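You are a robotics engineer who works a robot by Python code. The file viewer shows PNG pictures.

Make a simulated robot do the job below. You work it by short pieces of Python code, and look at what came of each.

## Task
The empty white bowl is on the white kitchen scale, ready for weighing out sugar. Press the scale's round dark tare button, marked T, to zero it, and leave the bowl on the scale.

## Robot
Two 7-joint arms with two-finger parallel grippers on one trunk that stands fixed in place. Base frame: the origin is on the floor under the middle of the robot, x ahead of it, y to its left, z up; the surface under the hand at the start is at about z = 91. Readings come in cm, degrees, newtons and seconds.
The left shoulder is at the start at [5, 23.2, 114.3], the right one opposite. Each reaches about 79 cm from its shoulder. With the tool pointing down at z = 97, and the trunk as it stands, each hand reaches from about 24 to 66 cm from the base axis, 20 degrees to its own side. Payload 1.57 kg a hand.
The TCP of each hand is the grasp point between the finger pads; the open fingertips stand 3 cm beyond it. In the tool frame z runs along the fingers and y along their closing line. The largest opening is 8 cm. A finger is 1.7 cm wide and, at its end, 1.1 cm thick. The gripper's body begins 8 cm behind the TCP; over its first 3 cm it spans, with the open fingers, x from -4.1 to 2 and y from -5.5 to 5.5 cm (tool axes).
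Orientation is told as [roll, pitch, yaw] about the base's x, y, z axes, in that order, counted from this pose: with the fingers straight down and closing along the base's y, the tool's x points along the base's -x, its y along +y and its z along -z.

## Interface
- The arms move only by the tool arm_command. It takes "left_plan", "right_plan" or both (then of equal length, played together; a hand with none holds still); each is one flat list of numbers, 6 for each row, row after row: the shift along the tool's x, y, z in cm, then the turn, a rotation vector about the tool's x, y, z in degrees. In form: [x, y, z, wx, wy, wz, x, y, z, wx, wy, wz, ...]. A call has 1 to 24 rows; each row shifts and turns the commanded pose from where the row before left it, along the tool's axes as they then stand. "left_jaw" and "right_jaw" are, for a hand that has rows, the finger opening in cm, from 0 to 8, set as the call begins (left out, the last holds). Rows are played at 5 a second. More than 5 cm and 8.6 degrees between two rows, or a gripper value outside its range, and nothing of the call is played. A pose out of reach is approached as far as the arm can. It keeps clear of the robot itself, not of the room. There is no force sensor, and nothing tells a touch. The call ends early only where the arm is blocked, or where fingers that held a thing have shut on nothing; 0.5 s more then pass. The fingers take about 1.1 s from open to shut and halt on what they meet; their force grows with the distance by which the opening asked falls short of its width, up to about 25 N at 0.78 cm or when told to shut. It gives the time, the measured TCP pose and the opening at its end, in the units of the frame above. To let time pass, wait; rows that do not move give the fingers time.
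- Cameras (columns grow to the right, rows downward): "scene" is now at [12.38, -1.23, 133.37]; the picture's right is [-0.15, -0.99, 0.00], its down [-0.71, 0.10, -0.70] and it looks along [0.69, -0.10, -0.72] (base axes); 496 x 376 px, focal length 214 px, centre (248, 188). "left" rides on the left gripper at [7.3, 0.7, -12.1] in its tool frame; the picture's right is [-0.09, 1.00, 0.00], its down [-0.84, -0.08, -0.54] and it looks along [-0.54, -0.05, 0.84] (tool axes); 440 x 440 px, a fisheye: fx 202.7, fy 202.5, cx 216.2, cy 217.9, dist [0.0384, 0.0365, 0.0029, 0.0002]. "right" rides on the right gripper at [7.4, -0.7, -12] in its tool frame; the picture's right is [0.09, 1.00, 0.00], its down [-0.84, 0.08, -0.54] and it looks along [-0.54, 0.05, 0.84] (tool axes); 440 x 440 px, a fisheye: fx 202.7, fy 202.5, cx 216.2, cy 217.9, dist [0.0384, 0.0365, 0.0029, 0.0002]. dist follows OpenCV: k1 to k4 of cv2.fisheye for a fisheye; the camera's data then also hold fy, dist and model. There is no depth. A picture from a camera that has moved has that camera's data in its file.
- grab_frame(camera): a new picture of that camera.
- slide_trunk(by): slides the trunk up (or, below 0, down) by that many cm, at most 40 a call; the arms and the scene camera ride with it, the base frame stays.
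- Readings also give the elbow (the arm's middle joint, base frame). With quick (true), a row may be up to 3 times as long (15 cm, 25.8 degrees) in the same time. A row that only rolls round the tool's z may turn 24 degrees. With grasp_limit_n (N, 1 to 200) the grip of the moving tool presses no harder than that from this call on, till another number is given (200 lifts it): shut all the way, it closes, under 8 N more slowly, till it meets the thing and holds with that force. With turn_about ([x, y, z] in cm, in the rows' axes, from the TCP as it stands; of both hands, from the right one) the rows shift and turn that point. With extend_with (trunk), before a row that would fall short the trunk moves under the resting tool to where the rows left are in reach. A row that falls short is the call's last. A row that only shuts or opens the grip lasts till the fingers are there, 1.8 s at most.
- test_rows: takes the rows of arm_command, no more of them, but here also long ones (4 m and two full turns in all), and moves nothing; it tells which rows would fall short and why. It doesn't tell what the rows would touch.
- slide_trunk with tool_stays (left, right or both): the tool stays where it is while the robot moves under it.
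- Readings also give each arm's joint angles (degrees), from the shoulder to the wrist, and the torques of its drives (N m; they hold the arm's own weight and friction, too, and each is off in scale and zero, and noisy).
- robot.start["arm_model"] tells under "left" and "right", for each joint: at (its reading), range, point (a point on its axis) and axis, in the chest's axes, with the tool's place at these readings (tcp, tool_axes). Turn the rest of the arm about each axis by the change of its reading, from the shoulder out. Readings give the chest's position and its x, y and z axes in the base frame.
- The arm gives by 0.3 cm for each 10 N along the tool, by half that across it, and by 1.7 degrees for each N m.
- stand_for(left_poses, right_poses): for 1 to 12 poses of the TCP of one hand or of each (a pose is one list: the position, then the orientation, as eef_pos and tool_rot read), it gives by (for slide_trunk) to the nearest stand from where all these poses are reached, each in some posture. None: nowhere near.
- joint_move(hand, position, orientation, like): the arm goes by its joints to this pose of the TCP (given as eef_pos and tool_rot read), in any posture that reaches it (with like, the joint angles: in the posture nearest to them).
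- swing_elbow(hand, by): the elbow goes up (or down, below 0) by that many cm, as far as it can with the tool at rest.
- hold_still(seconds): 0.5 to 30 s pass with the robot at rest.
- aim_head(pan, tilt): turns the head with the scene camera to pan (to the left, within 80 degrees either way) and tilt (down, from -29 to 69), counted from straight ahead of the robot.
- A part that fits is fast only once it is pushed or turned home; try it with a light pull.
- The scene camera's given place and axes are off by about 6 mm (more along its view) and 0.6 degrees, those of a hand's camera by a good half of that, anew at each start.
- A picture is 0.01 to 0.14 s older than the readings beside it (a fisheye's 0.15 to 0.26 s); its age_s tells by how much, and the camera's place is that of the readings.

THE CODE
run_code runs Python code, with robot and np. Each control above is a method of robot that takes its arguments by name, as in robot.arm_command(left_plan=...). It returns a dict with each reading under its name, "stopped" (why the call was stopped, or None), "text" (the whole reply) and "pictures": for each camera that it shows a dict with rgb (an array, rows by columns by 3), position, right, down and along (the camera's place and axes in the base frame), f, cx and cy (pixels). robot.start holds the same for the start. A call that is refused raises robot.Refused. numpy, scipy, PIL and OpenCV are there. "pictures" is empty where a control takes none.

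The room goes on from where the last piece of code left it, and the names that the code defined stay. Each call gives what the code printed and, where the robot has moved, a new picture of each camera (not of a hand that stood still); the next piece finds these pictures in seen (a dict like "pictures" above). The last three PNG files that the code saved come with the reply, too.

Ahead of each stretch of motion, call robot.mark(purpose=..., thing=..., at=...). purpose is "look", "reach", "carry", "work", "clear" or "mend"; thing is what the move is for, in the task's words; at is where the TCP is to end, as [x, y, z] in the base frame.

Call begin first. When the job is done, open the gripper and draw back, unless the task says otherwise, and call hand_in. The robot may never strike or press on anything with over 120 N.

Request:
begin()

```text
The code runs in /workdir/runs/start0.
clock: 0.0
left_eef_pos: [38.35, 14.72, 121.18]
left_tool_rot: [-0.2, -0.1, 0.2]
left_width: 8.01
left_joint angles: [124.1, 32.2, -81.7, 88.7, 120.9, -115.2, 65.8]
left_joint torques: [10.73, -0.46, 3.15, -2.45, 0.03, 0.02, -0.17]
left_elbow: [26.45, 37.24, 129.11]
right_eef_pos: [45.89, -24.52, 117.48]
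right_tool_rot: [0.0, 0.1, 0.1]
right_width: 8.0
right_joint angles: [118.5, 39.8, -86.6, 78.0, -71.6, 115.2, -137.0]
right_joint torques: [11.76, -1.47, 4.49, -1.24, -0.17, 0.06, 0.09]
right_elbow: [25.85, -40.36, 125.72]
trunk travel left (down, up): [-31.1, 13.1]
chest position: [-0.07, -0.1, 114.41]
chest axes: [[1.0, 0.0004, 0.0], [-0.0004, 1.0, 0.0], [0.0, 0.0, 1.0]]
head pan, tilt: [-8.4, 45.9]
at 0 s; pictures: scene, right, left
```

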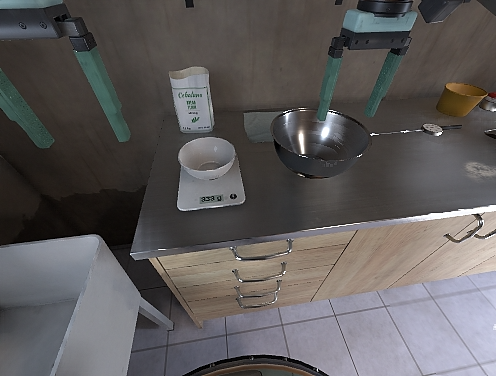

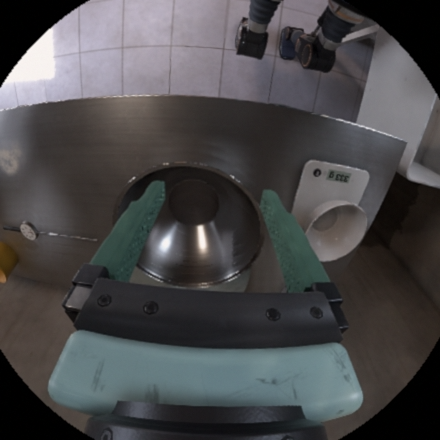

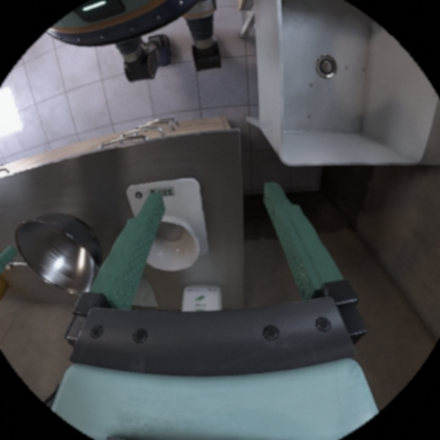

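```python
from PIL import Image
import cv2
P=robot.start['pictures']
for k,v in P.items():
    print(k,{a:b for a,b in v.items() if a!='rgb'})
def crop(p,x0,y0,x1,y1,s,fn):
    im=Image.fromarray(np.asarray(p['rgb']).astype(np.uint8)).crop((x0,y0,x1,y1)).resize(((x1-x0)*s,(y1-y0)*s),Image.BICUBIC); im.save(fn)
crop(P['scene'],160,125,260,225,9,'s.png')
crop(P['right'],285,150,385,270,8,'r.png')
crop(P['left'],115,165,225,285,8,'l.png')
print({k:v for k,v in robot.start.items() if k not in('pictures',)})
```

```text
scene {'position': array([ 12.38,  -1.23, 133.37]), 'right': array([-0.1452, -0.9894,  0.    ]), 'down': array([-0.711 ,  0.1043, -0.6954]), 'along': array([ 0.688 , -0.1009, -0.7186]), 'f': 213.9, 'cx': 248.0, 'cy': 188.0, 'age_s': 0.04}
right {'position': array([ 38.58, -25.14, 129.64]), 'right': array([-9.160e-02,  9.958e-01,  7.000e-04]), 'down': array([0.8374, 0.0767, 0.5412]), 'along': array([ 0.5389,  0.0502, -0.8409]), 'f': 202.7, 'cx': 216.2, 'cy': 217.9, 'fy': 202.5, 'dist': array([0.0384, 0.0365, 0.0029, 0.0002]), 'model': 'fisheye', 'age_s': 0.233}
left {'position': array([ 30.93,  15.42, 133.25]), 'right': array([ 0.0896,  0.996 , -0.0011]), 'down': array([ 0.8362, -0.0746,  0.5435]), 'along': array([ 0.5411, -0.0497, -0.8394]), 'f': 202.7, 'cx': 216.2, 'cy': 217.9, 'fy': 202.5, 'dist': array([0.0384, 0.0365, 0.0029, 0.0002]), 'model': 'fisheye', 'age_s': 0.233}
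{'stopped': None, 'text': 'clock: 0.0\nleft_eef_pos: [38.35, 14.72, 121.18]\nleft_tool_rot: [-0.2, -0.1, 0.2]\nleft_width: 8.01\nleft_joint angles: [124.1, 32.2, -81.7, 88.7, 120.9, -115.2, 65.8]\nleft_joint torques: [10.73, -0.46, 3.15, -2.45, 0.03, 0.02, -0.17]\nleft_elbow: [26.45, 37.24, 129.11]\nright_eef_pos: [45.89, -24.52, 117.48]\nright_tool_rot: [0.0, 0.1, 0.1]\nright_width: 8.0\nright_joint angles: [118.5, 39.8, -86.6, 78.0, -71.6, 115.2, -137.0]\nright_joint torques: [11.76, -1.47, 4.49, -1.24, -0.17, 0.06, 0.09]\nright_elbow: [25.85, -40.36, 125.72]\ntrunk travel left (down, up): [-31.1, 13.1]\nchest position: [-0.07, -0.1, 114.41]\nchest axes: [[1.0, 0.0004, 0.0], [-0.0004, 1.0, 0.0], [0.0, 0.0, 1.0]]\nhead pan, tilt: [-8.4, 45.9]', 'clock': 0.0, 'left_eef_pos': [38.35, 14.72, 121.18], 'left_tool_rot': [-0.2, -0.1, 0.2], 'left_width': 8.01, 'left_joint angles': [124.1, 32.2, -81.7, 88.7, 120.9, -115.2, 65.8], 'left_joint torques': [10.73, -0.46, 3.15, -2.45, 0.03, 0.02, -0.17], 'left_elbow': [26.45, 37.24, 129.11], 'right_eef_pos': [45.89, -24.52, 117.48], 'right_tool_rot': [0.0, 0.1, 0.1], 'right_width': 8.0, 'right_joint angles': [118.5, 39.8, -86.6, 78.0, -71.6, 115.2, -137.0], 'right_joint torques': [11.76, -1.47, 4.49, -1.24, -0.17, 0.06, 0.09], 'right_elbow': [25.85, -40.36, 125.72], 'trunk travel left (down, up)': [-31.1, 13.1], 'chest position': [-0.07, -0.1, 114.41], 'chest axes': [[1.0, 0.0004, 0.0], [-0.0004, 1.0, 0.0], [0.0, 0.0, 1.0]], 'head pan, tilt': [-8.4, 45.9], 'arm_model': {'left': {'at': [124.07, 32.22, -81.7, 88.68, 120.9, -115.17, 65.83], 'range': [[-66.0, 170.0], [-23.0, 147.0], [-147.0, 147.0], [2.0, 144.0], [-164.0, 164.0], [-115.0, 115.0], [-172.0, 172.0]], 'point': [[5.0, 16.77, 0.0], [5.0, 23.21, 0.0], [11.19, 27.92, 4.19], [26.35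, 37.23, 14.79], [31.13, 30.82, 19.6], [38.34, 14.84, 27.86], [38.34, 14.83, 22.36]], 'axis': [[0.0, -1.0, 0.0], [-0.5603, 0.0, 0.8283], [-0.7008, -0.5331, -0.474], [0.6182, -0.1222, -0.7765], [-0.3721, 0.8247, -0.426], [-0.9116, -0.4111, 0.0004], [0.0, 0.0009, 1.0]], 'slides': [False, False, False, False, False, False, False], 'tcp': [38.34, 14.82, 6.86], 'tool_axes': [[-1.0, -0.0018, 0.0], [-0.0018, 1.0, -0.0009], [0.0, -0.0009, -1.0]]}, 'right': {'at': [118.54, 39.82, -86.63, 78.04, -71.64, 115.16, -137.0], 'range': [[-66.0, 170.0], [-23.0, 147.0], [-147.0, 147.0], [2.0, 144.0], [-164.0, 164.0], [-115.0, 115.0], [-172.0, 172.0]], 'point': [[5.0, -16.77, 0.0], [5.0, -23.21, 0.0], [10.96, -28.87, 3.24], [25.94, -40.53, 11.52], [33.07, -36.47, 15.97], [45.9, -24.51, 24.21], [45.9, -24.51, 18.71]], 'axis': [[0.0, -1.0, 0.0], [0.4778, 0.0, -0.8785], [0.6748, -0.6403, 0.367], [-0.51, -0.0451, 0.859], [0.6618, 0.6174, 0.4253], [-0.6822, 0.7312, 0.0], [0.0001, 0.0001, -1.0]], 'slides': [False, False, False, False, False, False, False], 'tcp': [45.9, -24.51, 3.21], 'tool_axes': [[-1.0, -0.0002, -0.0001], [-0.0002, 1.0, 0.0001], [0.0001, 0.0001, -1.0]]}}}
at 0 s; pictures: s.png, r.png, l.png
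```

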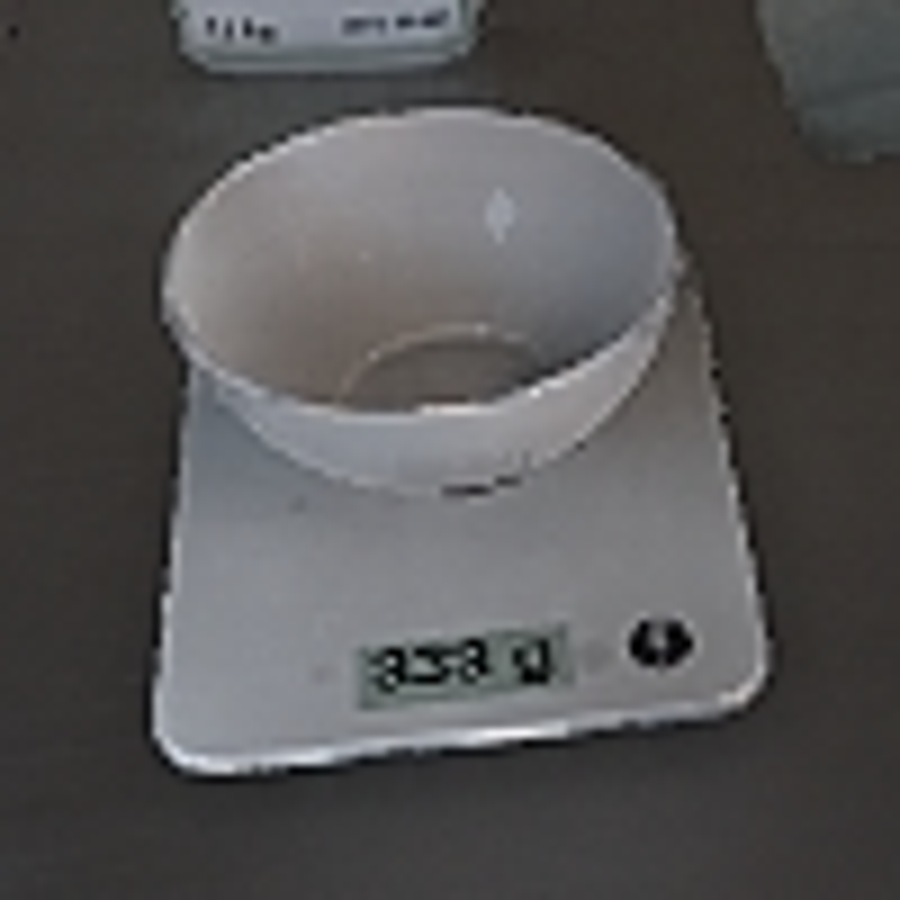

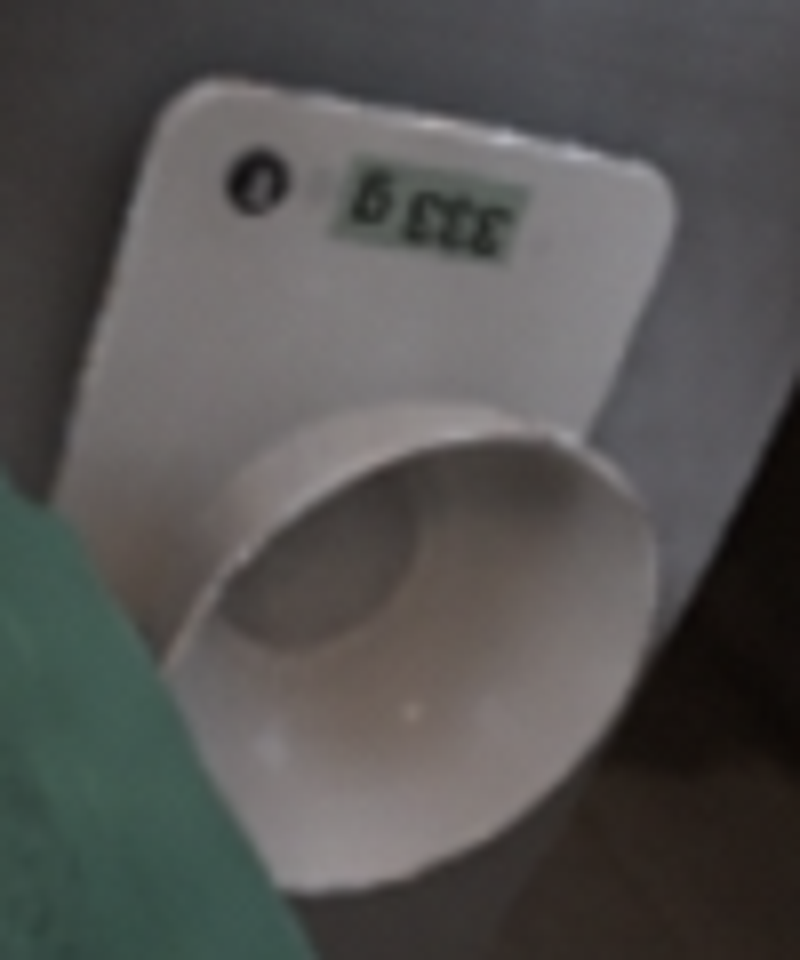

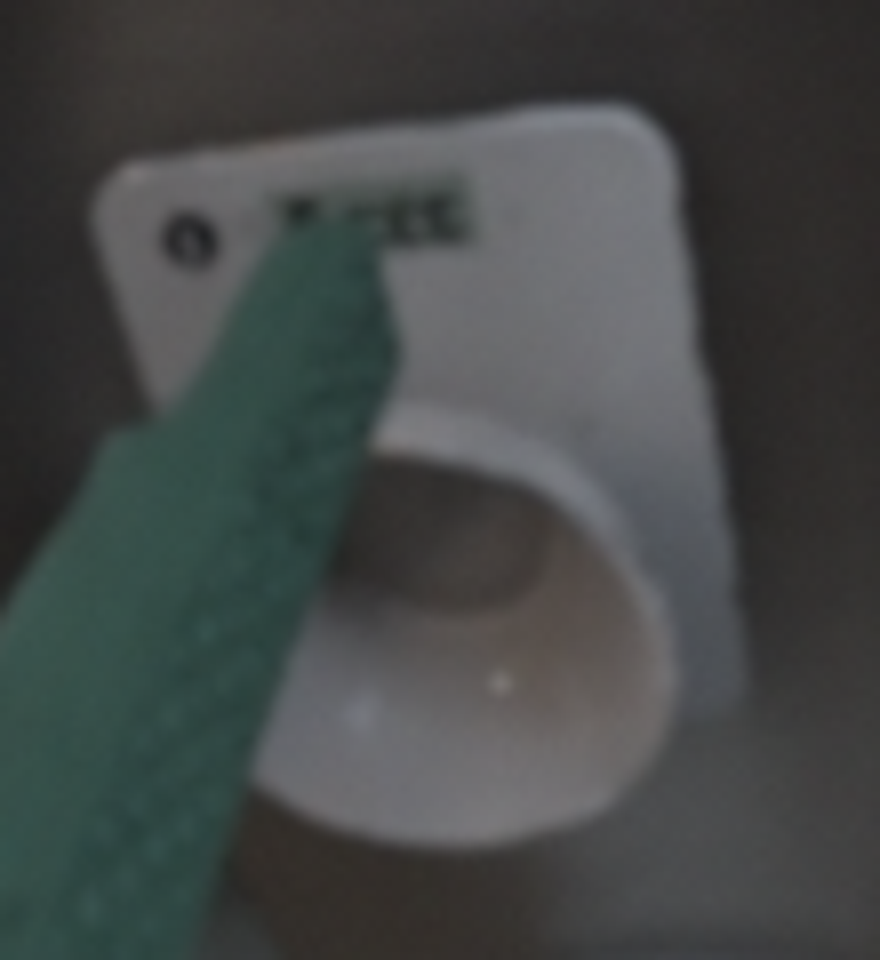

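```python
def ray(p,u,v):
    if p.get('model')=='fisheye':
        K=np.array([[p['f'],0,p['cx']],[0,p['fy'],p['cy']],[0,0,1.]])
        q=cv2.fisheye.undistortPoints(np.array([[[u,v]]],float),K,np.array(p['dist'],float))[0,0]
    else: q=((u-p['cx'])/p['f'],(v-p['cy'])/p['f'])
    d=np.array(p['right'])*q[0]+np.array(p['down'])*q[1]+np.array(p['along'])
    return np.array(p['position'],float),d/np.linalg.norm(d)
def proj(p,X):
    d=np.array(X,float)-p['position']; c=np.array([d@p['right'],d@p['down'],d@p['along']])
    if p.get('model')=='fisheye':
        r=np.hypot(c[0],c[1]); th=np.arctan2(r,c[2]); k=p['dist']
        td=th*(1+k[0]*th**2+k[1]*th**4+k[2]*th**6+k[3]*th**8)
        return np.array([p['cx']+p['f']*td*c[0]/r,p['cy']+p['fy']*td*c[1]/r])
    return np.array([p['cx']+p['f']*c[0]/c[2],p['cy']+p['f']*c[1]/c[2]])
def tri(rs):
    A=sum(np.eye(3)-np.outer(d,d) for o,d in rs); b=sum((np.eye(3)-np.outer(d,d))@o for o,d in rs)
    X=np.linalg.solve(A,b); return X,[round(float(np.linalg.norm(np.cross(X-o,d))),2) for o,d in rs]
def onz(r,z): o,d=r; return o+d*(z-o[2])/d[2]
S=lambda u,v: ray(P['scene'],160+u/9,125+v/9)
Rr=lambda u,v: ray(P['right'],285+u/8,150+v/8)
L=lambda u,v: ray(P['left'],115+u/8,165+v/8)
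rs=[S(661,643),Rr(258,182),L(190,241)]
print(tri(rs),tri(rs[1:]))
print('disp corner',tri([S(358,646),Rr(510,265),L(480,245)]))
print('disp corner2',tri([S(358,712),Rr(530,186),L(470,172)]))
# bowl rim fit
from scipy.optimize import least_squares
rim=[S(*x) for x in [(165,295),(250,170),(440,108),(600,140),(678,250),(600,360),(430,412),(260,395)]]+[Rr(*x) for x in [(170,660),(250,545),(400,455),(530,433),(640,510),(655,600),(580,770),(450,870),(320,892)]]+[L(*x) for x in [(400,447),(560,490),(670,650),(620,790),(450,850),(270,795)]]
def f(x): return [np.linalg.norm(onz(r,x[2])[:2]-x[:2])-x[3] for r in rim]
s=least_squares(f,[55,2,98,6]);print(s.x,np.round(s.fun,2))
for u,v in [(160,770),(768,700),(700,280)]: print(onz(S(u,v),93))
```

```text
(array([48.94823837, -3.47571967, 93.15431235]), [0.73, 0.33, 0.58]) (array([48.96510764, -3.90350759, 93.59260399]), [0.16, 0.16])
disp corner (array([49.9686771 ,  4.99337149, 93.24548813]), [0.68, 0.33, 0.54])
disp corner2 (array([47.84360947,  5.02983689, 92.87351502]), [0.68, 0.27, 0.53])
[59.65445046  2.2853811  99.58753856  7.47562933] [ 0.46 -0.46 -0.72 -0.91 -0.41  0.19  0.42  0.68  0.17  0.09 -0.22 -0.15
 -0.22 -0.12  0.52  0.86  0.34 -0.21 -0.26 -0.81 -0.53  0.41  0.88]
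[46.06005349 10.74510939 93.        ]
[46.11748717 -5.51423645 93.        ]
[64.96153383 -5.77076292 93.        ]
at 0 s; pictures: none, as the robot has not moved
```

```python
from scipy.spatial.transform import Rotation as Ro
crop(P['scene'],255,95,385,195,7,'s.png')
crop(P['right'],100,145,290,305,5,'r.png')
rim=[ray(P['scene'],*x) for x in [(271,126),(280,113),(305,107.5),(340,113),(364,128),(370,143),(357,157),(330,162),(300,156),(278,141)]]+[ray(P['right'],*x) for x in [(190,163),(220,170),(245,190),(262,225),(250,265),(200,287),(150,275),(135,178)]]+[ray(P['left'],*x) for x in [(16,235),(40,217),(75,225),(95,262),(50,283)]]
s=least_squares(f,[53,-27,100,12]);print(s.x,np.round(s.fun,2))
R0=np.diag([-1.,1,-1])
def Rt(rpy): return Ro.from_euler('xyz',rpy,degrees=True).as_matrix()@R0
def rows_for(p0,Rs,pts,Rend=None):
    n=len(pts); out=[]; p=np.array(p0,float); R=Rs.copy()
    w=np.zeros(3) if Rend is None else Ro.from_matrix(Rs.T@Rend).as_rotvec()/n
    for q in pts:
        out+=list(R.T@(np.array(q)-p))+list(np.degrees(w)); p=np.array(q,float); R=R@Ro.from_rotvec(w).as_matrix()
    return [float(x) for x in out]
p0=np.array(robot.start['right_eef_pos']); Rs=Rt(robot.start['right_tool_rot'])
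p2=np.array([48.9,-3.8,100.0]); p1=np.array([48.3,-5.0,112.5])
ts=np.linspace(0,1,12)[1:]; ts=0.5*ts+0.5*(3*ts**2-2*ts**3)
pts=[(1-t)**2*p0+2*t*(1-t)*p1+t*t*p2 for t in ts]
print(np.round(pts,1))
plan=rows_for(p0,Rs,pts,Rt([0,0,0]))
print(robot.test_rows(right_plan=plan+[0,0,4.5,0,0,0])['text'])
```

```text
[ 59.94446641 -27.86036755 103.10395733  13.16980119] [ 0.13  0.53  0.   -0.8  -1.23 -0.81 -0.18  0.44  0.45 -0.11 -0.31 -0.31
 -0.73 -0.8  -0.28  0.14  0.06 -0.17  0.98  0.35  2.47 -1.58  1.73]
[[ 46.2 -22.4 116.9]
 [ 46.5 -19.6 116. ]
 [ 46.9 -16.6 114.8]
 [ 47.3 -13.6 113.3]
 [ 47.7 -10.8 111.6]
 [ 48.   -8.5 109.6]
 [ 48.3  -6.6 107.5]
 [ 48.5  -5.3 105.3]
 [ 48.7  -4.5 103.2]
 [ 48.8  -4.  101.4]
 [ 48.9  -3.8 100. ]]
every row is in reach
at 0 s; pictures: scene, s.png, r.png
```

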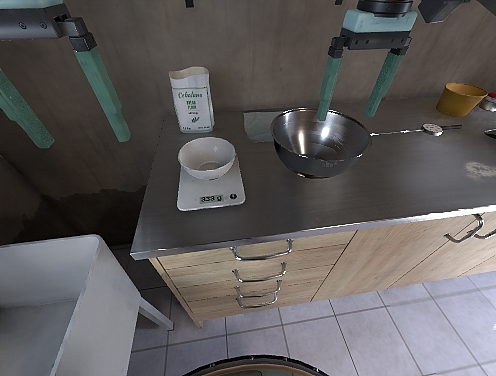

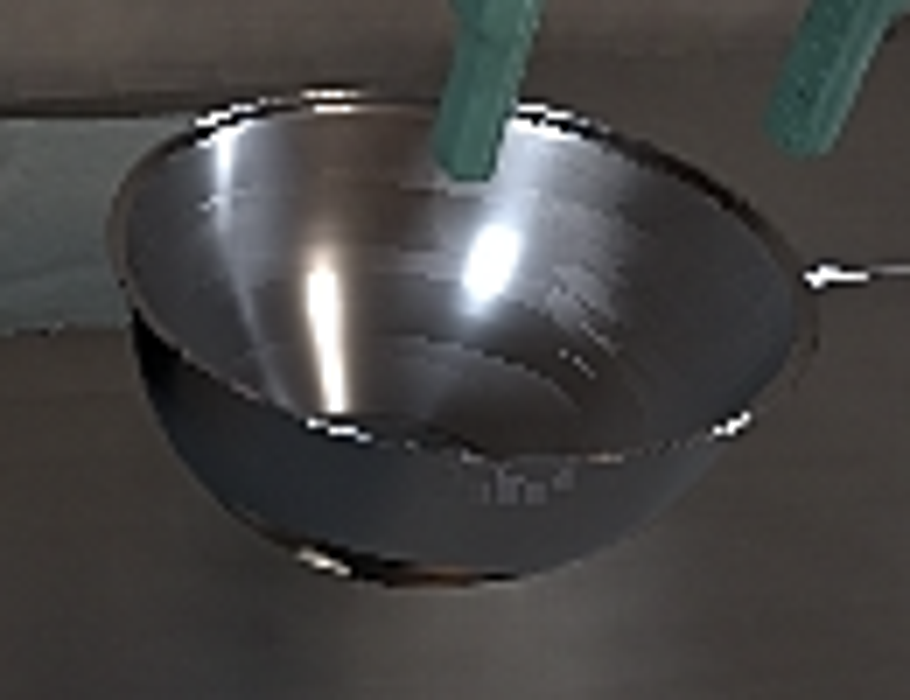

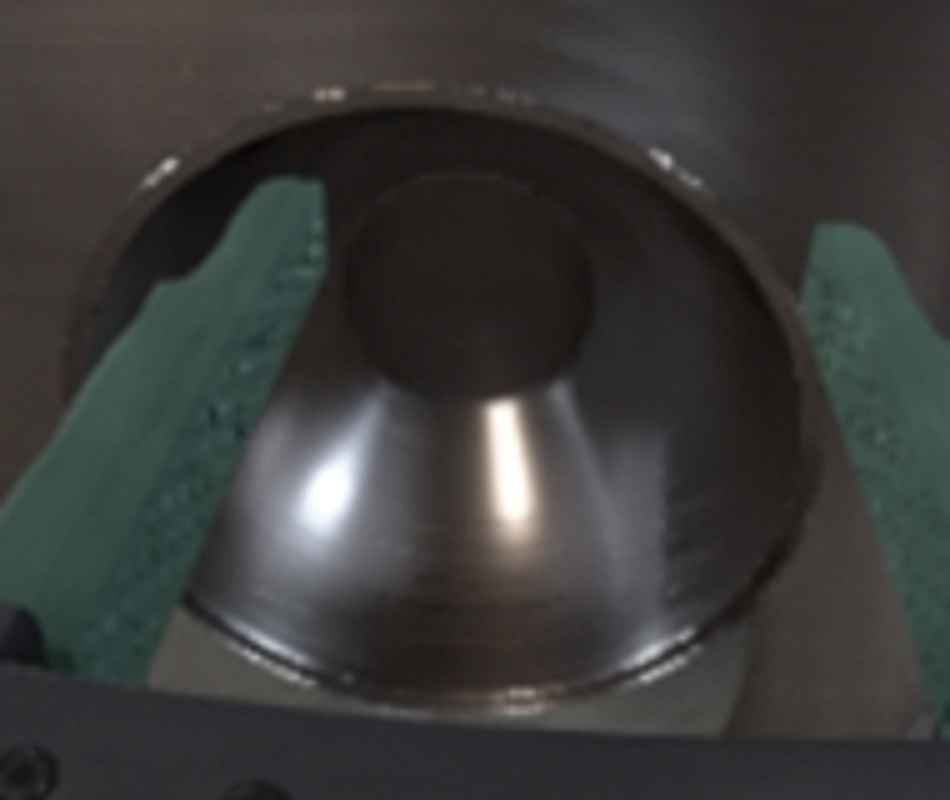

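```python
robot.mark(purpose="reach",thing="the scale's round dark tare button",at=[float(x) for x in p2])
r=robot.arm_command(right_plan=plan,right_jaw=0)
print(r['text'])
g=robot.grab_frame(camera='right')['pictures']['right']
gs=robot.grab_frame(camera='scene')['pictures']['scene']
gl=robot.grab_frame(camera='left')['pictures']['left']
crop(g,160,130,300,260,7,'r.png'); crop(gs,180,140,280,230,9,'s.png'); crop(gl,95,165,185,245,10,'l.png')
```

```text
clock: 2.6
left_eef_pos: [38.37, 14.72, 121.17]
left_tool_rot: [-0.1, -0.1, 0.2]
left_width: 8.01
left_joint angles: [124.0, 32.3, -81.7, 88.9, 120.9, -115.1, 65.9]
left_joint torques: [10.22, 0.01, 2.9, -2.92, 0.05, 0.01, -0.1]
left_elbow: [26.42, 37.26, 129.16]
right_eef_pos: [49.08, -3.95, 100.05]
right_tool_rot: [-0.1, 0.1, 0.1]
right_width: 0.0
right_joint angles: [106.5, 12.1, -102.1, 74.2, -72.2, 86.6, -120.2]
right_joint torques: [14.11, 0.93, 4.63, -1.35, -0.16, -0.06, 0.11]
right_elbow: [33.24, -27.81, 122.37]
right joints allow a turn about the tool's z of: [310.0, -50.0]
trunk travel left (down, up): [-31.1, 13.1]
chest position: [0.04, 0.01, 114.43]
chest axes: [[1.0, 0.0, -0.0001], [0.0, 1.0, 0.0], [0.0001, 0.0, 1.0]]
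head pan, tilt: [-8.4, 45.9]
at 3 s; pictures: scene, right, r.png, s.png, l.png
```

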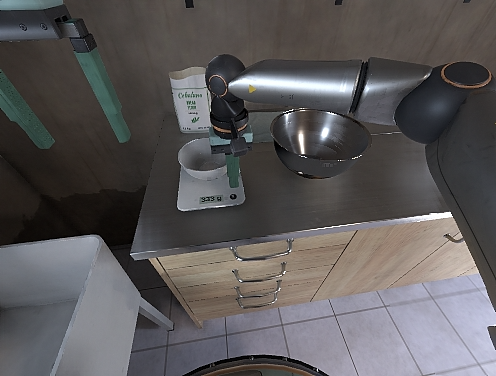

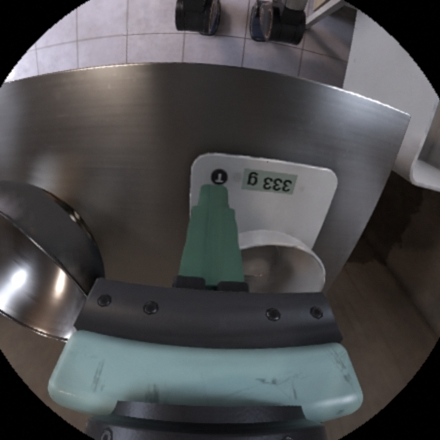

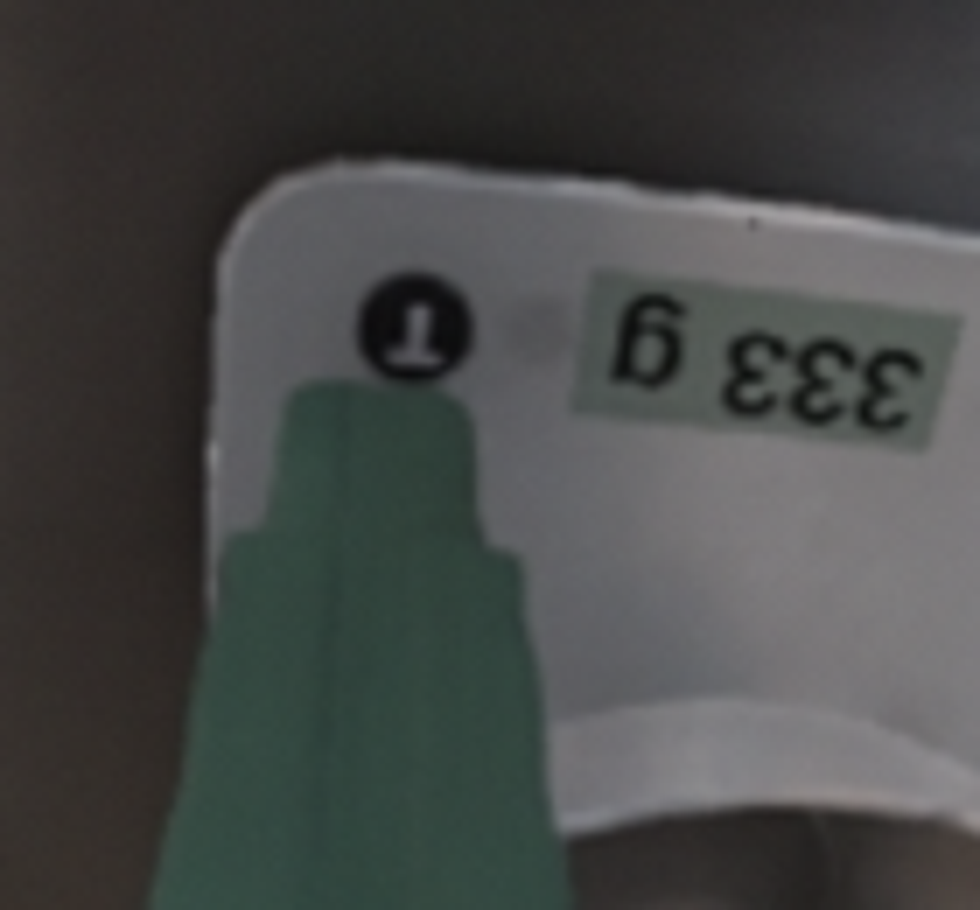

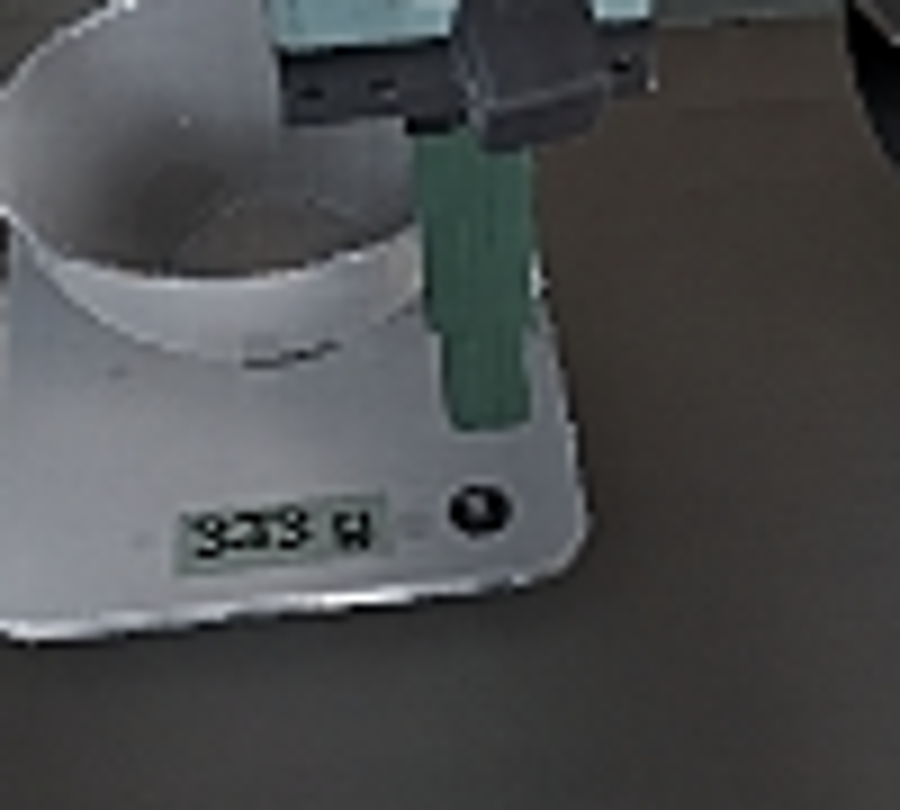

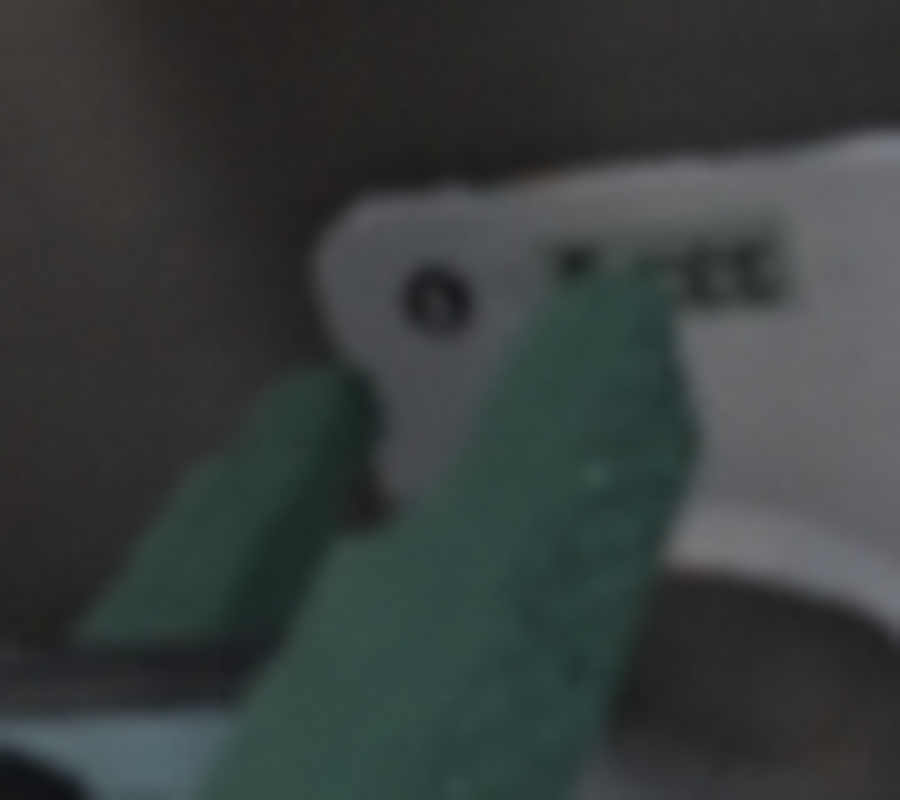

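```python
G=lambda u,v: ray(g,160+u/7,130+v/7)
GS=lambda u,v: ray(gs,180+u/9,140+v/9)
GL=lambda u,v: ray(gl,95+u/10,165+v/10)
print(tri([G(415,328),Rr(258,182)]))
print(tri([G(415,328),Rr(258,182),GL(437,299)]))
print(tri([G(415,328),Rr(258,182),GL(437,299),GS(480,509)]))
print('btn now',tri([G(415,328),GL(437,299),GS(480,509)]))
print('tip edge',tri([G(378,384),GL(318,366),GS(490,430)]))
print('disp',tri([G(928,452),Rr(510,265),L(480,245)]),tri([G(572,410),Rr(331,235)]),tri([G(592,269),Rr(350,154)]))
rr=robot.grab_frame(camera='right'); print(rr['text'])
pc=np.array(r['right_eef_pos']);Rc=Rt(r['right_tool_rot'])
for off in [(0.85,0,3),(0.6,0,3),(0,0,3),(0,0,6.7)]:
    X=pc+Rc@np.array(off); print(off,X,(proj(g,X)-[160,130])*7,(proj(gs,X)-[180,140])*9,(proj(gl,X)-[95,165])*10)
for z in (93,93.3,93.6): print(onz(G(415,328),z), np.linalg.norm(onz(G(358,328),z)-onz(G(472,328),z)))
```

```text
(array([49.12742186, -3.64662247, 93.17557877]), [0.13, 0.13])
(array([48.9159059 , -3.81581378, 93.56133129]), [0.14, 0.22, 0.18])
(array([48.95973796, -3.52347297, 93.14846071]), [0.15, 0.31, 0.53, 0.78])
btn now (array([48.58202806, -3.41921304, 93.63362334]), [0.35, 0.4, 0.72])
tip edge (array([47.39775425, -3.94283093, 98.36314417]), [0.4, 0.66, 1.04])
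disp (array([50.01495354,  4.46233376, 93.51761633]), [0.2, 0.25, 0.13]) (array([50.08962084, -1.24795433, 93.45495827]), [0.16, 0.16]) (array([47.96260815, -1.27475665, 93.22364334]), [0.13, 0.13])
taken
(0.85, 0, 3) [48.22477576 -3.95672864 97.05149267] [400.4586528  384.56437976] [517.03535733 414.42219909] [375.1155028  351.14287974]
(0.6, 0, 3) [48.474775   -3.95629231 97.05105634] [398.42787952 404.17633561] [515.97104543 407.81683103] [378.41549565 361.44260067]
(0, 0, 3) [49.07477317 -3.95524512 97.05000914] [393.66735082 450.22224938] [513.44565089 392.14364306] [386.31522807 385.94879726]
(0, 0, 6.7) [49.06832674 -3.96171409 93.35002041] [393.89166071 335.54801784] [518.52350499 485.40322087] [440.78402769 307.40204015]
[49.06103069 -3.65933037 93.        ] 1.6366533764171443
[48.94640078 -3.6742156  93.3       ] 1.611027279709151
[48.83177086 -3.68910082 93.6       ] 1.5854011830011583
at 3 s; pictures: none, as the robot has not moved
```

```python
tgt=np.array([48.97,-3.55,95.8])
pts=[[49.02,-3.73,98.7],[48.97,-3.55,97.4],[48.97,-3.55,96.6],[48.97,-3.55,96.15],tgt]
robot.mark(purpose="work",thing="the scale's round dark tare button",at=[float(x) for x in tgt])
r2=robot.arm_command(right_plan=rows_for(pc,Rc,pts))
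print(r2['text'])
g2=r2['pictures'].get('right')
if g2 is not None: crop(g2,160,130,330,260,6,'r.png')
```

```text
clock: 3.9
left_eef_pos: [38.33, 14.72, 121.19]
left_tool_rot: [-0.1, -0.1, 0.2]
left_width: 8.01
left_joint angles: [124.0, 32.3, -81.7, 88.9, 120.9, -115.1, 65.9]
left_joint torques: [10.19, -0.32, 3.35, -3.07, 0.03, 0.16, -0.13]
left_elbow: [26.42, 37.26, 129.16]
right_eef_pos: [48.89, -3.39, 95.84]
right_tool_rot: [-0.1, 0.0, 0.0]
right_width: 0.0
right_joint angles: [102.4, 11.7, -104.0, 75.5, -75.3, 82.4, -118.7]
right_joint torques: [13.0, 0.49, 4.5, -1.61, -0.03, 0.0, 0.0]
right_elbow: [33.71, -27.29, 120.44]
right joints allow a turn about the tool's z of: [310.0, -50.0]
trunk travel left (down, up): [-31.1, 13.1]
chest position: [0.01, 0.01, 114.43]
chest axes: [[1.0, 0.0, 0.0002], [0.0, 1.0, 0.0], [-0.0002, 0.0, 1.0]]
head pan, tilt: [-8.4, 45.9]
at 4 s; pictures: scene, right
```

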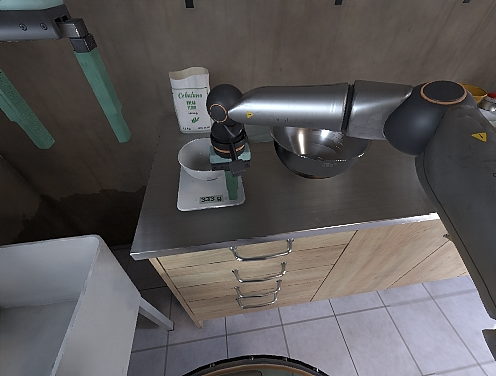

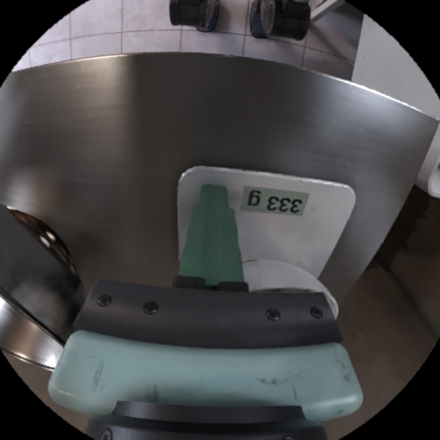

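```python
g2=seen['right']
crop(g2,180,160,320,240,7,'r.png'); crop(seen['scene'],180,140,280,230,9,'s.png')
print(g['position'],g2['position'])
for z in (92.4,92.7,93,93.3):
    print(z,[np.round((proj(g2,onz(G(*q),z))-[180,160])*7) for q in [(592,269),(572,410),(928,452),(963,317),(415,270)]])
```

```text
[ 41.74  -4.61 112.16] [ 41.57  -4.16 107.84]
92.4 [array([456., 182.]), array([430., 347.]), array([852., 389.]), array([901., 235.]), array([239., 184.])]
92.7 [array([456., 185.]), array([430., 350.]), array([853., 392.]), array([902., 237.]), array([238., 186.])]
93 [array([456., 187.]), array([430., 353.]), array([854., 395.]), array([904., 240.]), array([237., 189.])]
93.3 [array([456., 190.]), array([430., 356.]), array([855., 398.]), array([906., 242.]), array([237., 192.])]
at 4 s; pictures: r.png, s.png
```

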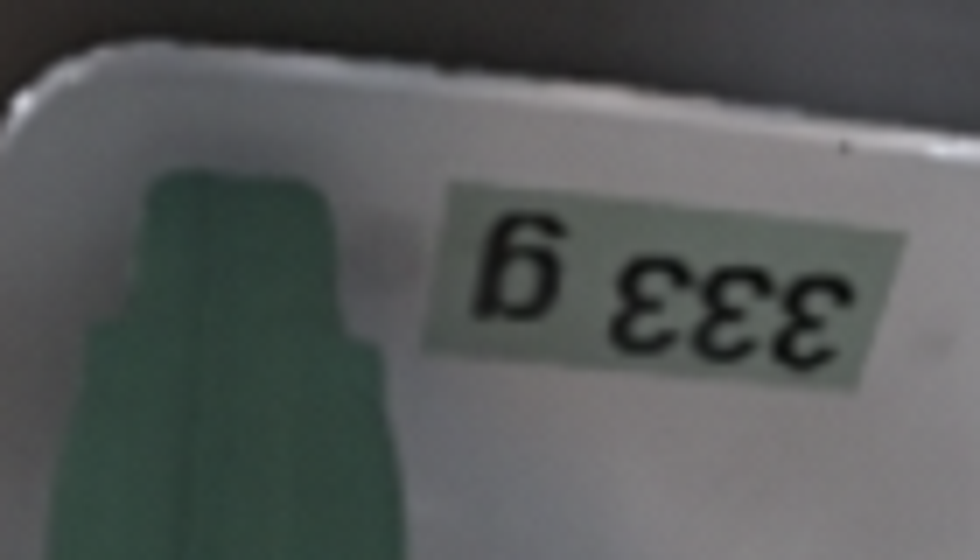

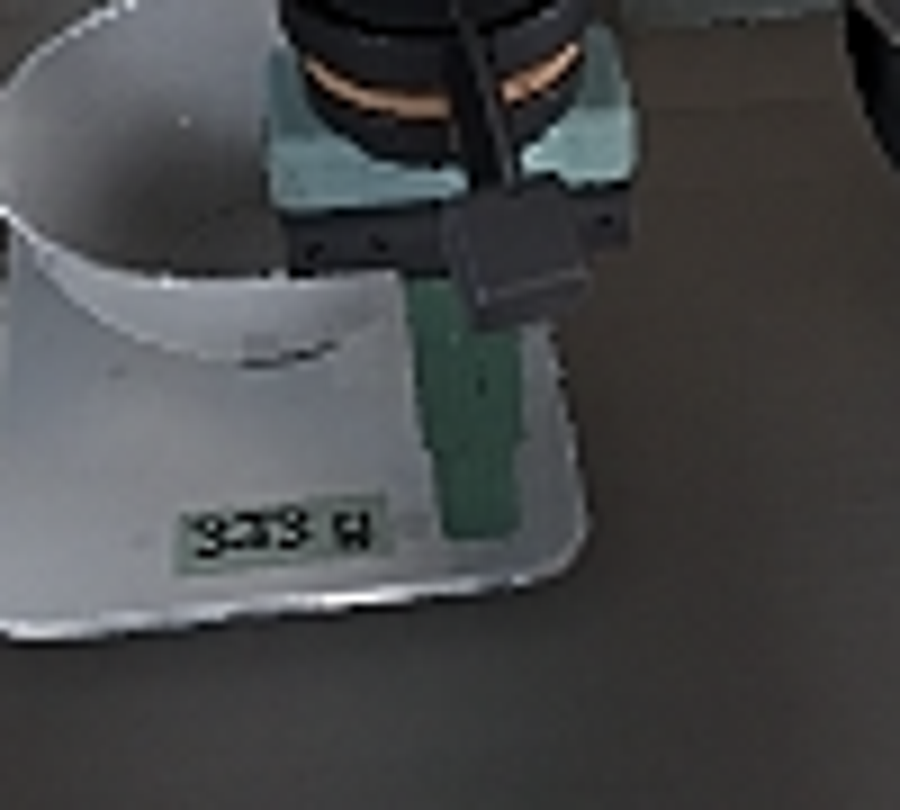

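```python
g3=robot.grab_frame(camera='right')['pictures']['right']; print(g3['position'])
crop(g3,180,160,320,240,7,'r.png')
gl=robot.grab_frame(camera='left')['pictures']['left']; crop(gl,95,165,185,245,10,'l.png')
```

```text
[ 41.57  -4.16 107.84]
at 4 s; pictures: r.png, l.png
```

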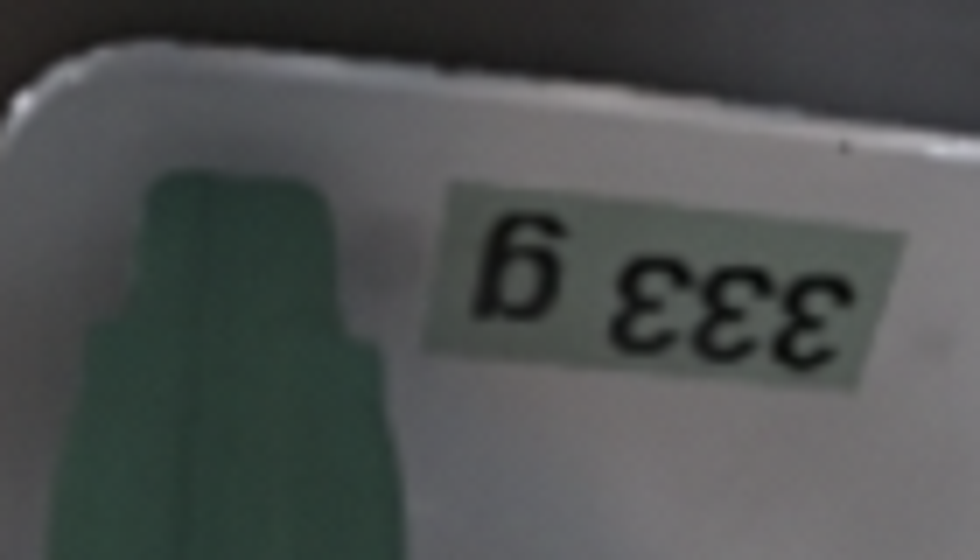

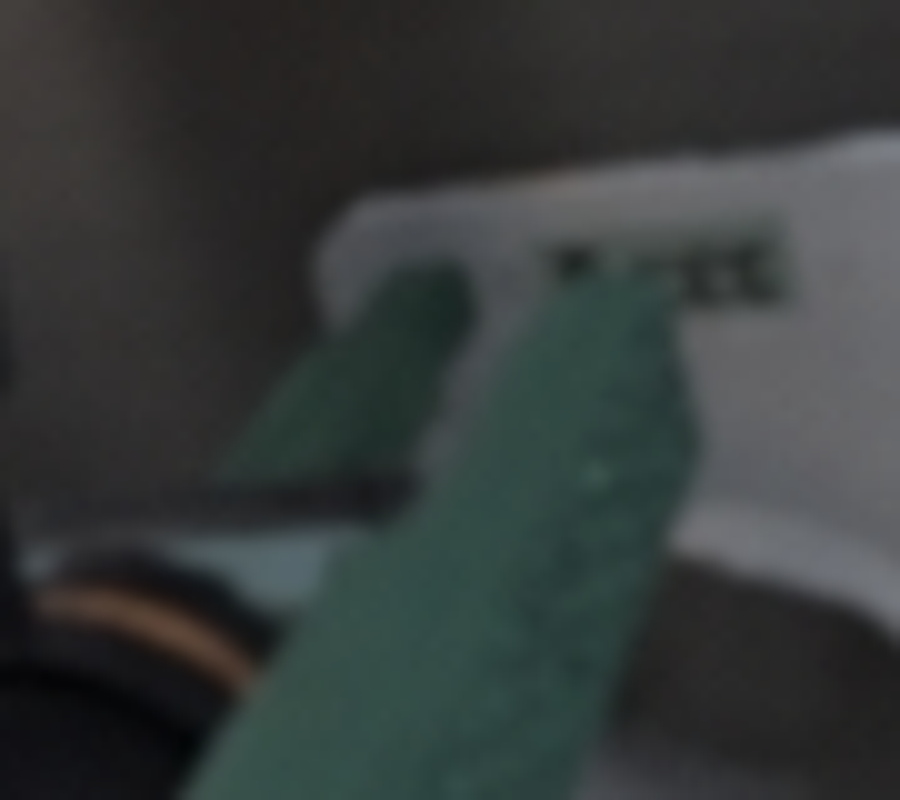

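```python
robot.mark(purpose="work",thing="the scale's round dark tare button",at=[48.9,-3.45,95.5])
r3=robot.arm_command(right_plan=[0,0,0.35,0,0,0])
print(r3['text'])
```

```text
clock: 4.5
left_eef_pos: [38.31, 14.71, 121.19]
left_tool_rot: [-0.1, -0.1, 0.2]
left_width: 8.01
left_joint angles: [124.0, 32.3, -81.7, 88.9, 120.9, -115.0, 65.9]
left_joint torques: [10.33, 0.4, 2.68, -2.58, 0.1, 0.09, -0.1]
left_elbow: [26.42, 37.26, 129.16]
right_eef_pos: [48.86, -3.4, 95.81]
right_tool_rot: [0.0, -0.5, 0.0]
right_width: 0.0
right_joint angles: [102.4, 11.8, -104.0, 76.0, -75.6, 82.1, -118.3]
right_joint torques: [10.25, 0.04, 2.94, 0.13, 0.2, -0.17, 0.14]
right_elbow: [33.62, -27.28, 120.25]
right joints allow a turn about the tool's z of: [310.0, -50.0]
trunk travel left (down, up): [-31.1, 13.1]
chest position: [-0.01, 0.01, 114.44]
chest axes: [[1.0, 0.0, 0.0005], [0.0, 1.0, 0.0], [-0.0005, 0.0, 1.0]]
head pan, tilt: [-8.4, 45.9]
at 5 s; pictures: scene
```

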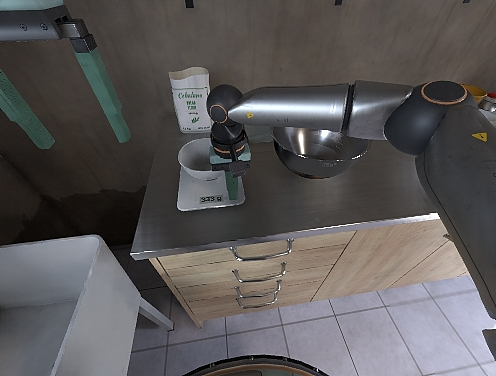

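```python
robot.mark(purpose="clear",thing="the scale's round dark tare button",at=[48.9,-3.45,100.0])
r4=robot.arm_command(right_plan=[0,0,-1.2,0,0,0, 0,0,-1.8,0,0,0, 0,0,-1.5,0,0,0])
print(r4['text'])
g4=robot.grab_frame(camera='right')['pictures']['right']; crop(g4,170,130,350,300,5,'r.png')
```

```text
clock: 5.5
left_eef_pos: [38.35, 14.73, 121.19]
left_tool_rot: [-0.2, -0.1, 0.2]
left_width: 8.01
left_joint angles: [124.0, 32.3, -81.7, 88.8, 120.9, -115.1, 65.9]
left_joint torques: [10.59, -0.69, 2.96, -2.94, 0.03, 0.11, -0.11]
left_elbow: [26.35, 37.1, 129.14]
right_eef_pos: [48.87, -3.26, 99.88]
right_tool_rot: [0.0, -0.2, 0.0]
right_width: 0.0
right_joint angles: [105.9, 11.6, -101.4, 74.4, -73.0, 86.7, -119.3]
right_joint torques: [13.95, 1.23, 4.76, -1.39, -0.16, 0.05, 0.13]
right_elbow: [33.45, -27.33, 122.16]
right joints allow a turn about the tool's z of: [310.0, -50.0]
trunk travel left (down, up): [-31.1, 13.1]
chest position: [0.02, 0.01, 114.43]
chest axes: [[1.0, 0.0, 0.0001], [0.0, 1.0, -0.0001], [-0.0001, 0.0001, 1.0]]
head pan, tilt: [-8.4, 45.9]
at 6 s; pictures: scene, right, r.png
```

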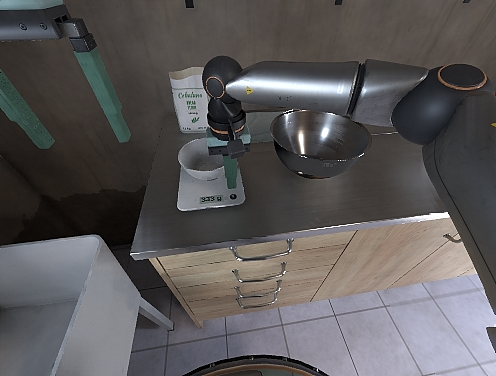

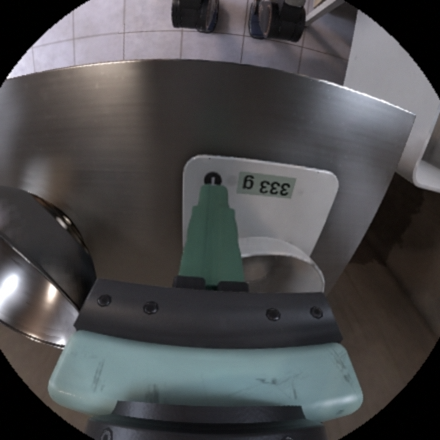

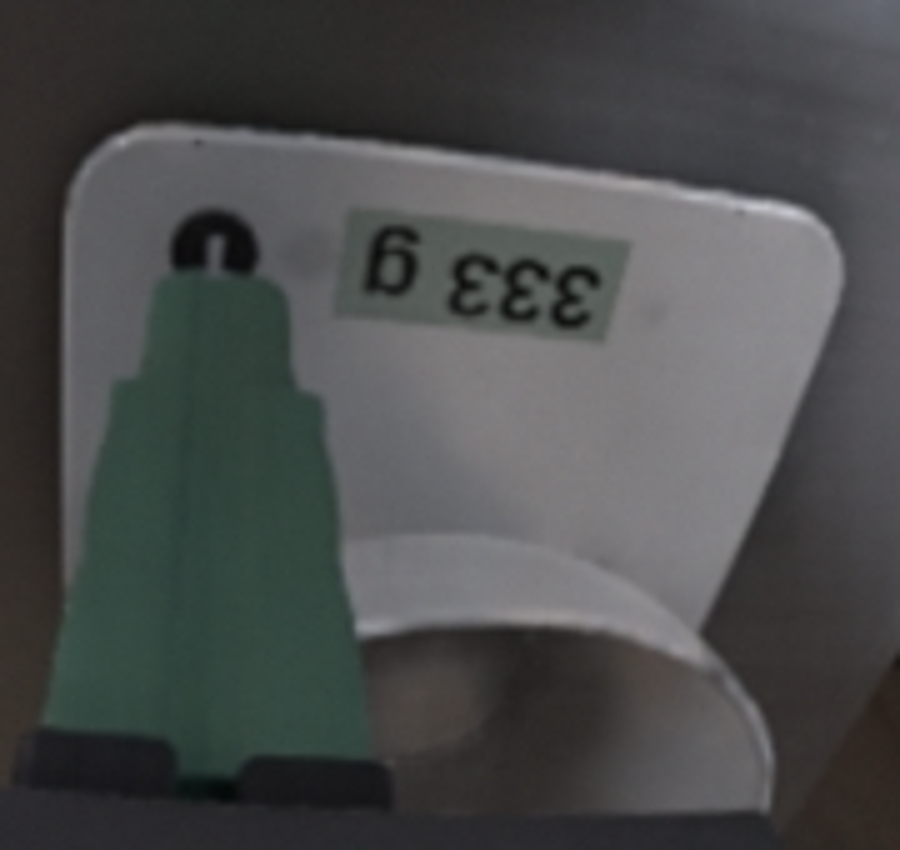

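```python
r5=robot.hold_still(seconds=2)
print(r5['text'])
g5=robot.grab_frame(camera='right')['pictures']['right']; crop(g5,185,155,305,225,8,'r.png')
```

```text
clock: 7.5
left_eef_pos: [38.36, 14.73, 121.18]
left_tool_rot: [-0.2, -0.1, 0.2]
left_width: 8.01
left_joint angles: [124.0, 32.3, -81.7, 88.9, 120.9, -115.1, 65.9]
left_joint torques: [10.33, -0.49, 2.92, -3.04, 0.08, 0.05, -0.1]
left_elbow: [26.35, 37.1, 129.14]
right_eef_pos: [48.89, -3.28, 99.84]
right_tool_rot: [0.0, -0.2, 0.0]
right_width: 0.0
right_joint angles: [105.9, 11.6, -101.4, 74.4, -73.0, 86.6, -119.3]
right_joint torques: [13.58, 1.29, 4.81, -1.5, -0.14, 0.01, 0.03]
right_elbow: [33.45, -27.33, 122.16]
trunk travel left (down, up): [-31.1, 13.1]
chest position: [0.03, 0.01, 114.43]
chest axes: [[1.0, 0.0, 0.0], [0.0, 1.0, 0.0], [0.0, 0.0, 1.0]]
head pan, tilt: [-8.4, 45.9]
at 8 s; pictures: scene, r.png
```

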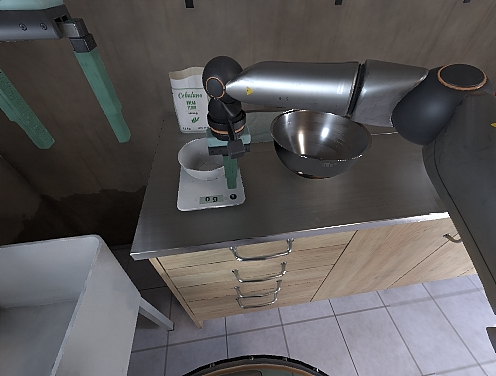

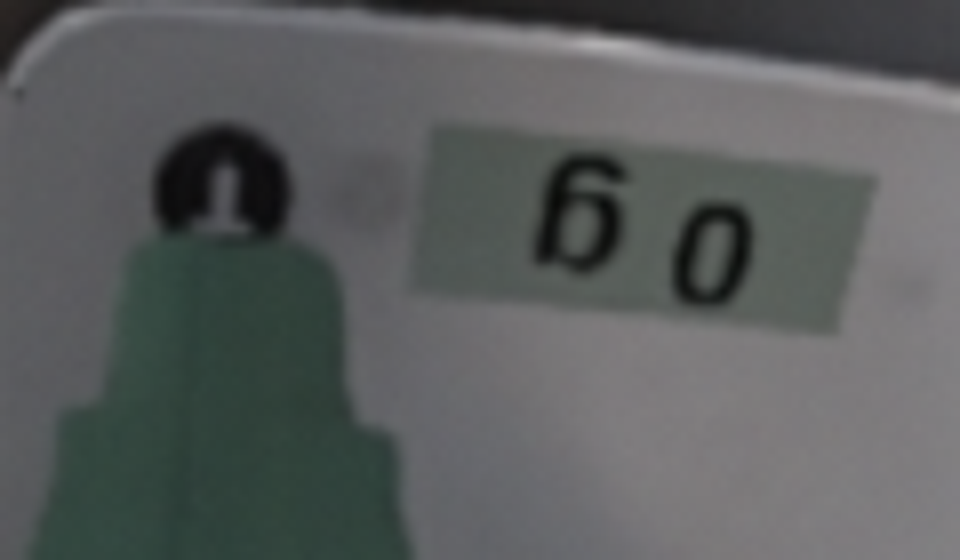

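```python
pa=np.array(r5['right_eef_pos']); Ra=Rt(r5['right_tool_rot'])
pe=np.array([44.5,-12,114.0]); pm=np.array([46.5,-5,108.0])
ts=np.linspace(0,1,8)[1:]; ts=0.5*ts+0.5*(3*ts**2-2*ts**3)
plan=rows_for(pa,Ra,[(1-t)**2*pa+2*t*(1-t)*pm+t*t*pe for t in ts])
t=robot.test_rows(right_plan=plan)['text']; print(t)
if 'every row is in reach' in t:
    robot.mark(purpose="clear",thing="the white kitchen scale",at=[float(x) for x in pe])
    r6=robot.arm_command(right_plan=plan,right_jaw=8); print(r6['text'])
    crop(robot.grab_frame(camera='scene')['pictures']['scene'],160,125,260,225,9,'s.png')
```

```text
every row is in reach
clock: 9.3
left_eef_pos: [38.34, 14.71, 121.18]
left_tool_rot: [-0.2, -0.1, 0.2]
left_width: 8.01
left_joint angles: [124.1, 32.2, -81.7, 88.7, 120.9, -115.2, 65.8]
left_joint torques: [10.56, -0.45, 2.74, -2.74, 0.03, 0.06, -0.16]
left_elbow: [26.24, 37.27, 129.05]
right_eef_pos: [44.51, -12.1, 114.23]
right_tool_rot: [0.2, -0.4, 0.0]
right_width: 7.99
right_joint angles: [121.0, 27.1, -94.4, 83.6, -63.5, 102.3, -121.6]
right_joint torques: [12.18, -0.04, 4.81, -2.4, -0.07, 0.1, 0.02]
right_elbow: [28.55, -34.72, 128.17]
right joints allow a turn about the tool's z of: [320.0, -50.0]
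trunk travel left (down, up): [-31.1, 13.1]
chest position: [-0.04, -0.12, 114.23]
chest axes: [[1.0, 0.0, 0.0002], [0.0, 1.0, 0.0002], [-0.0002, -0.0002, 1.0]]
head pan, tilt: [-8.4, 45.9]
at 9 s; pictures: scene, right, s.png
```

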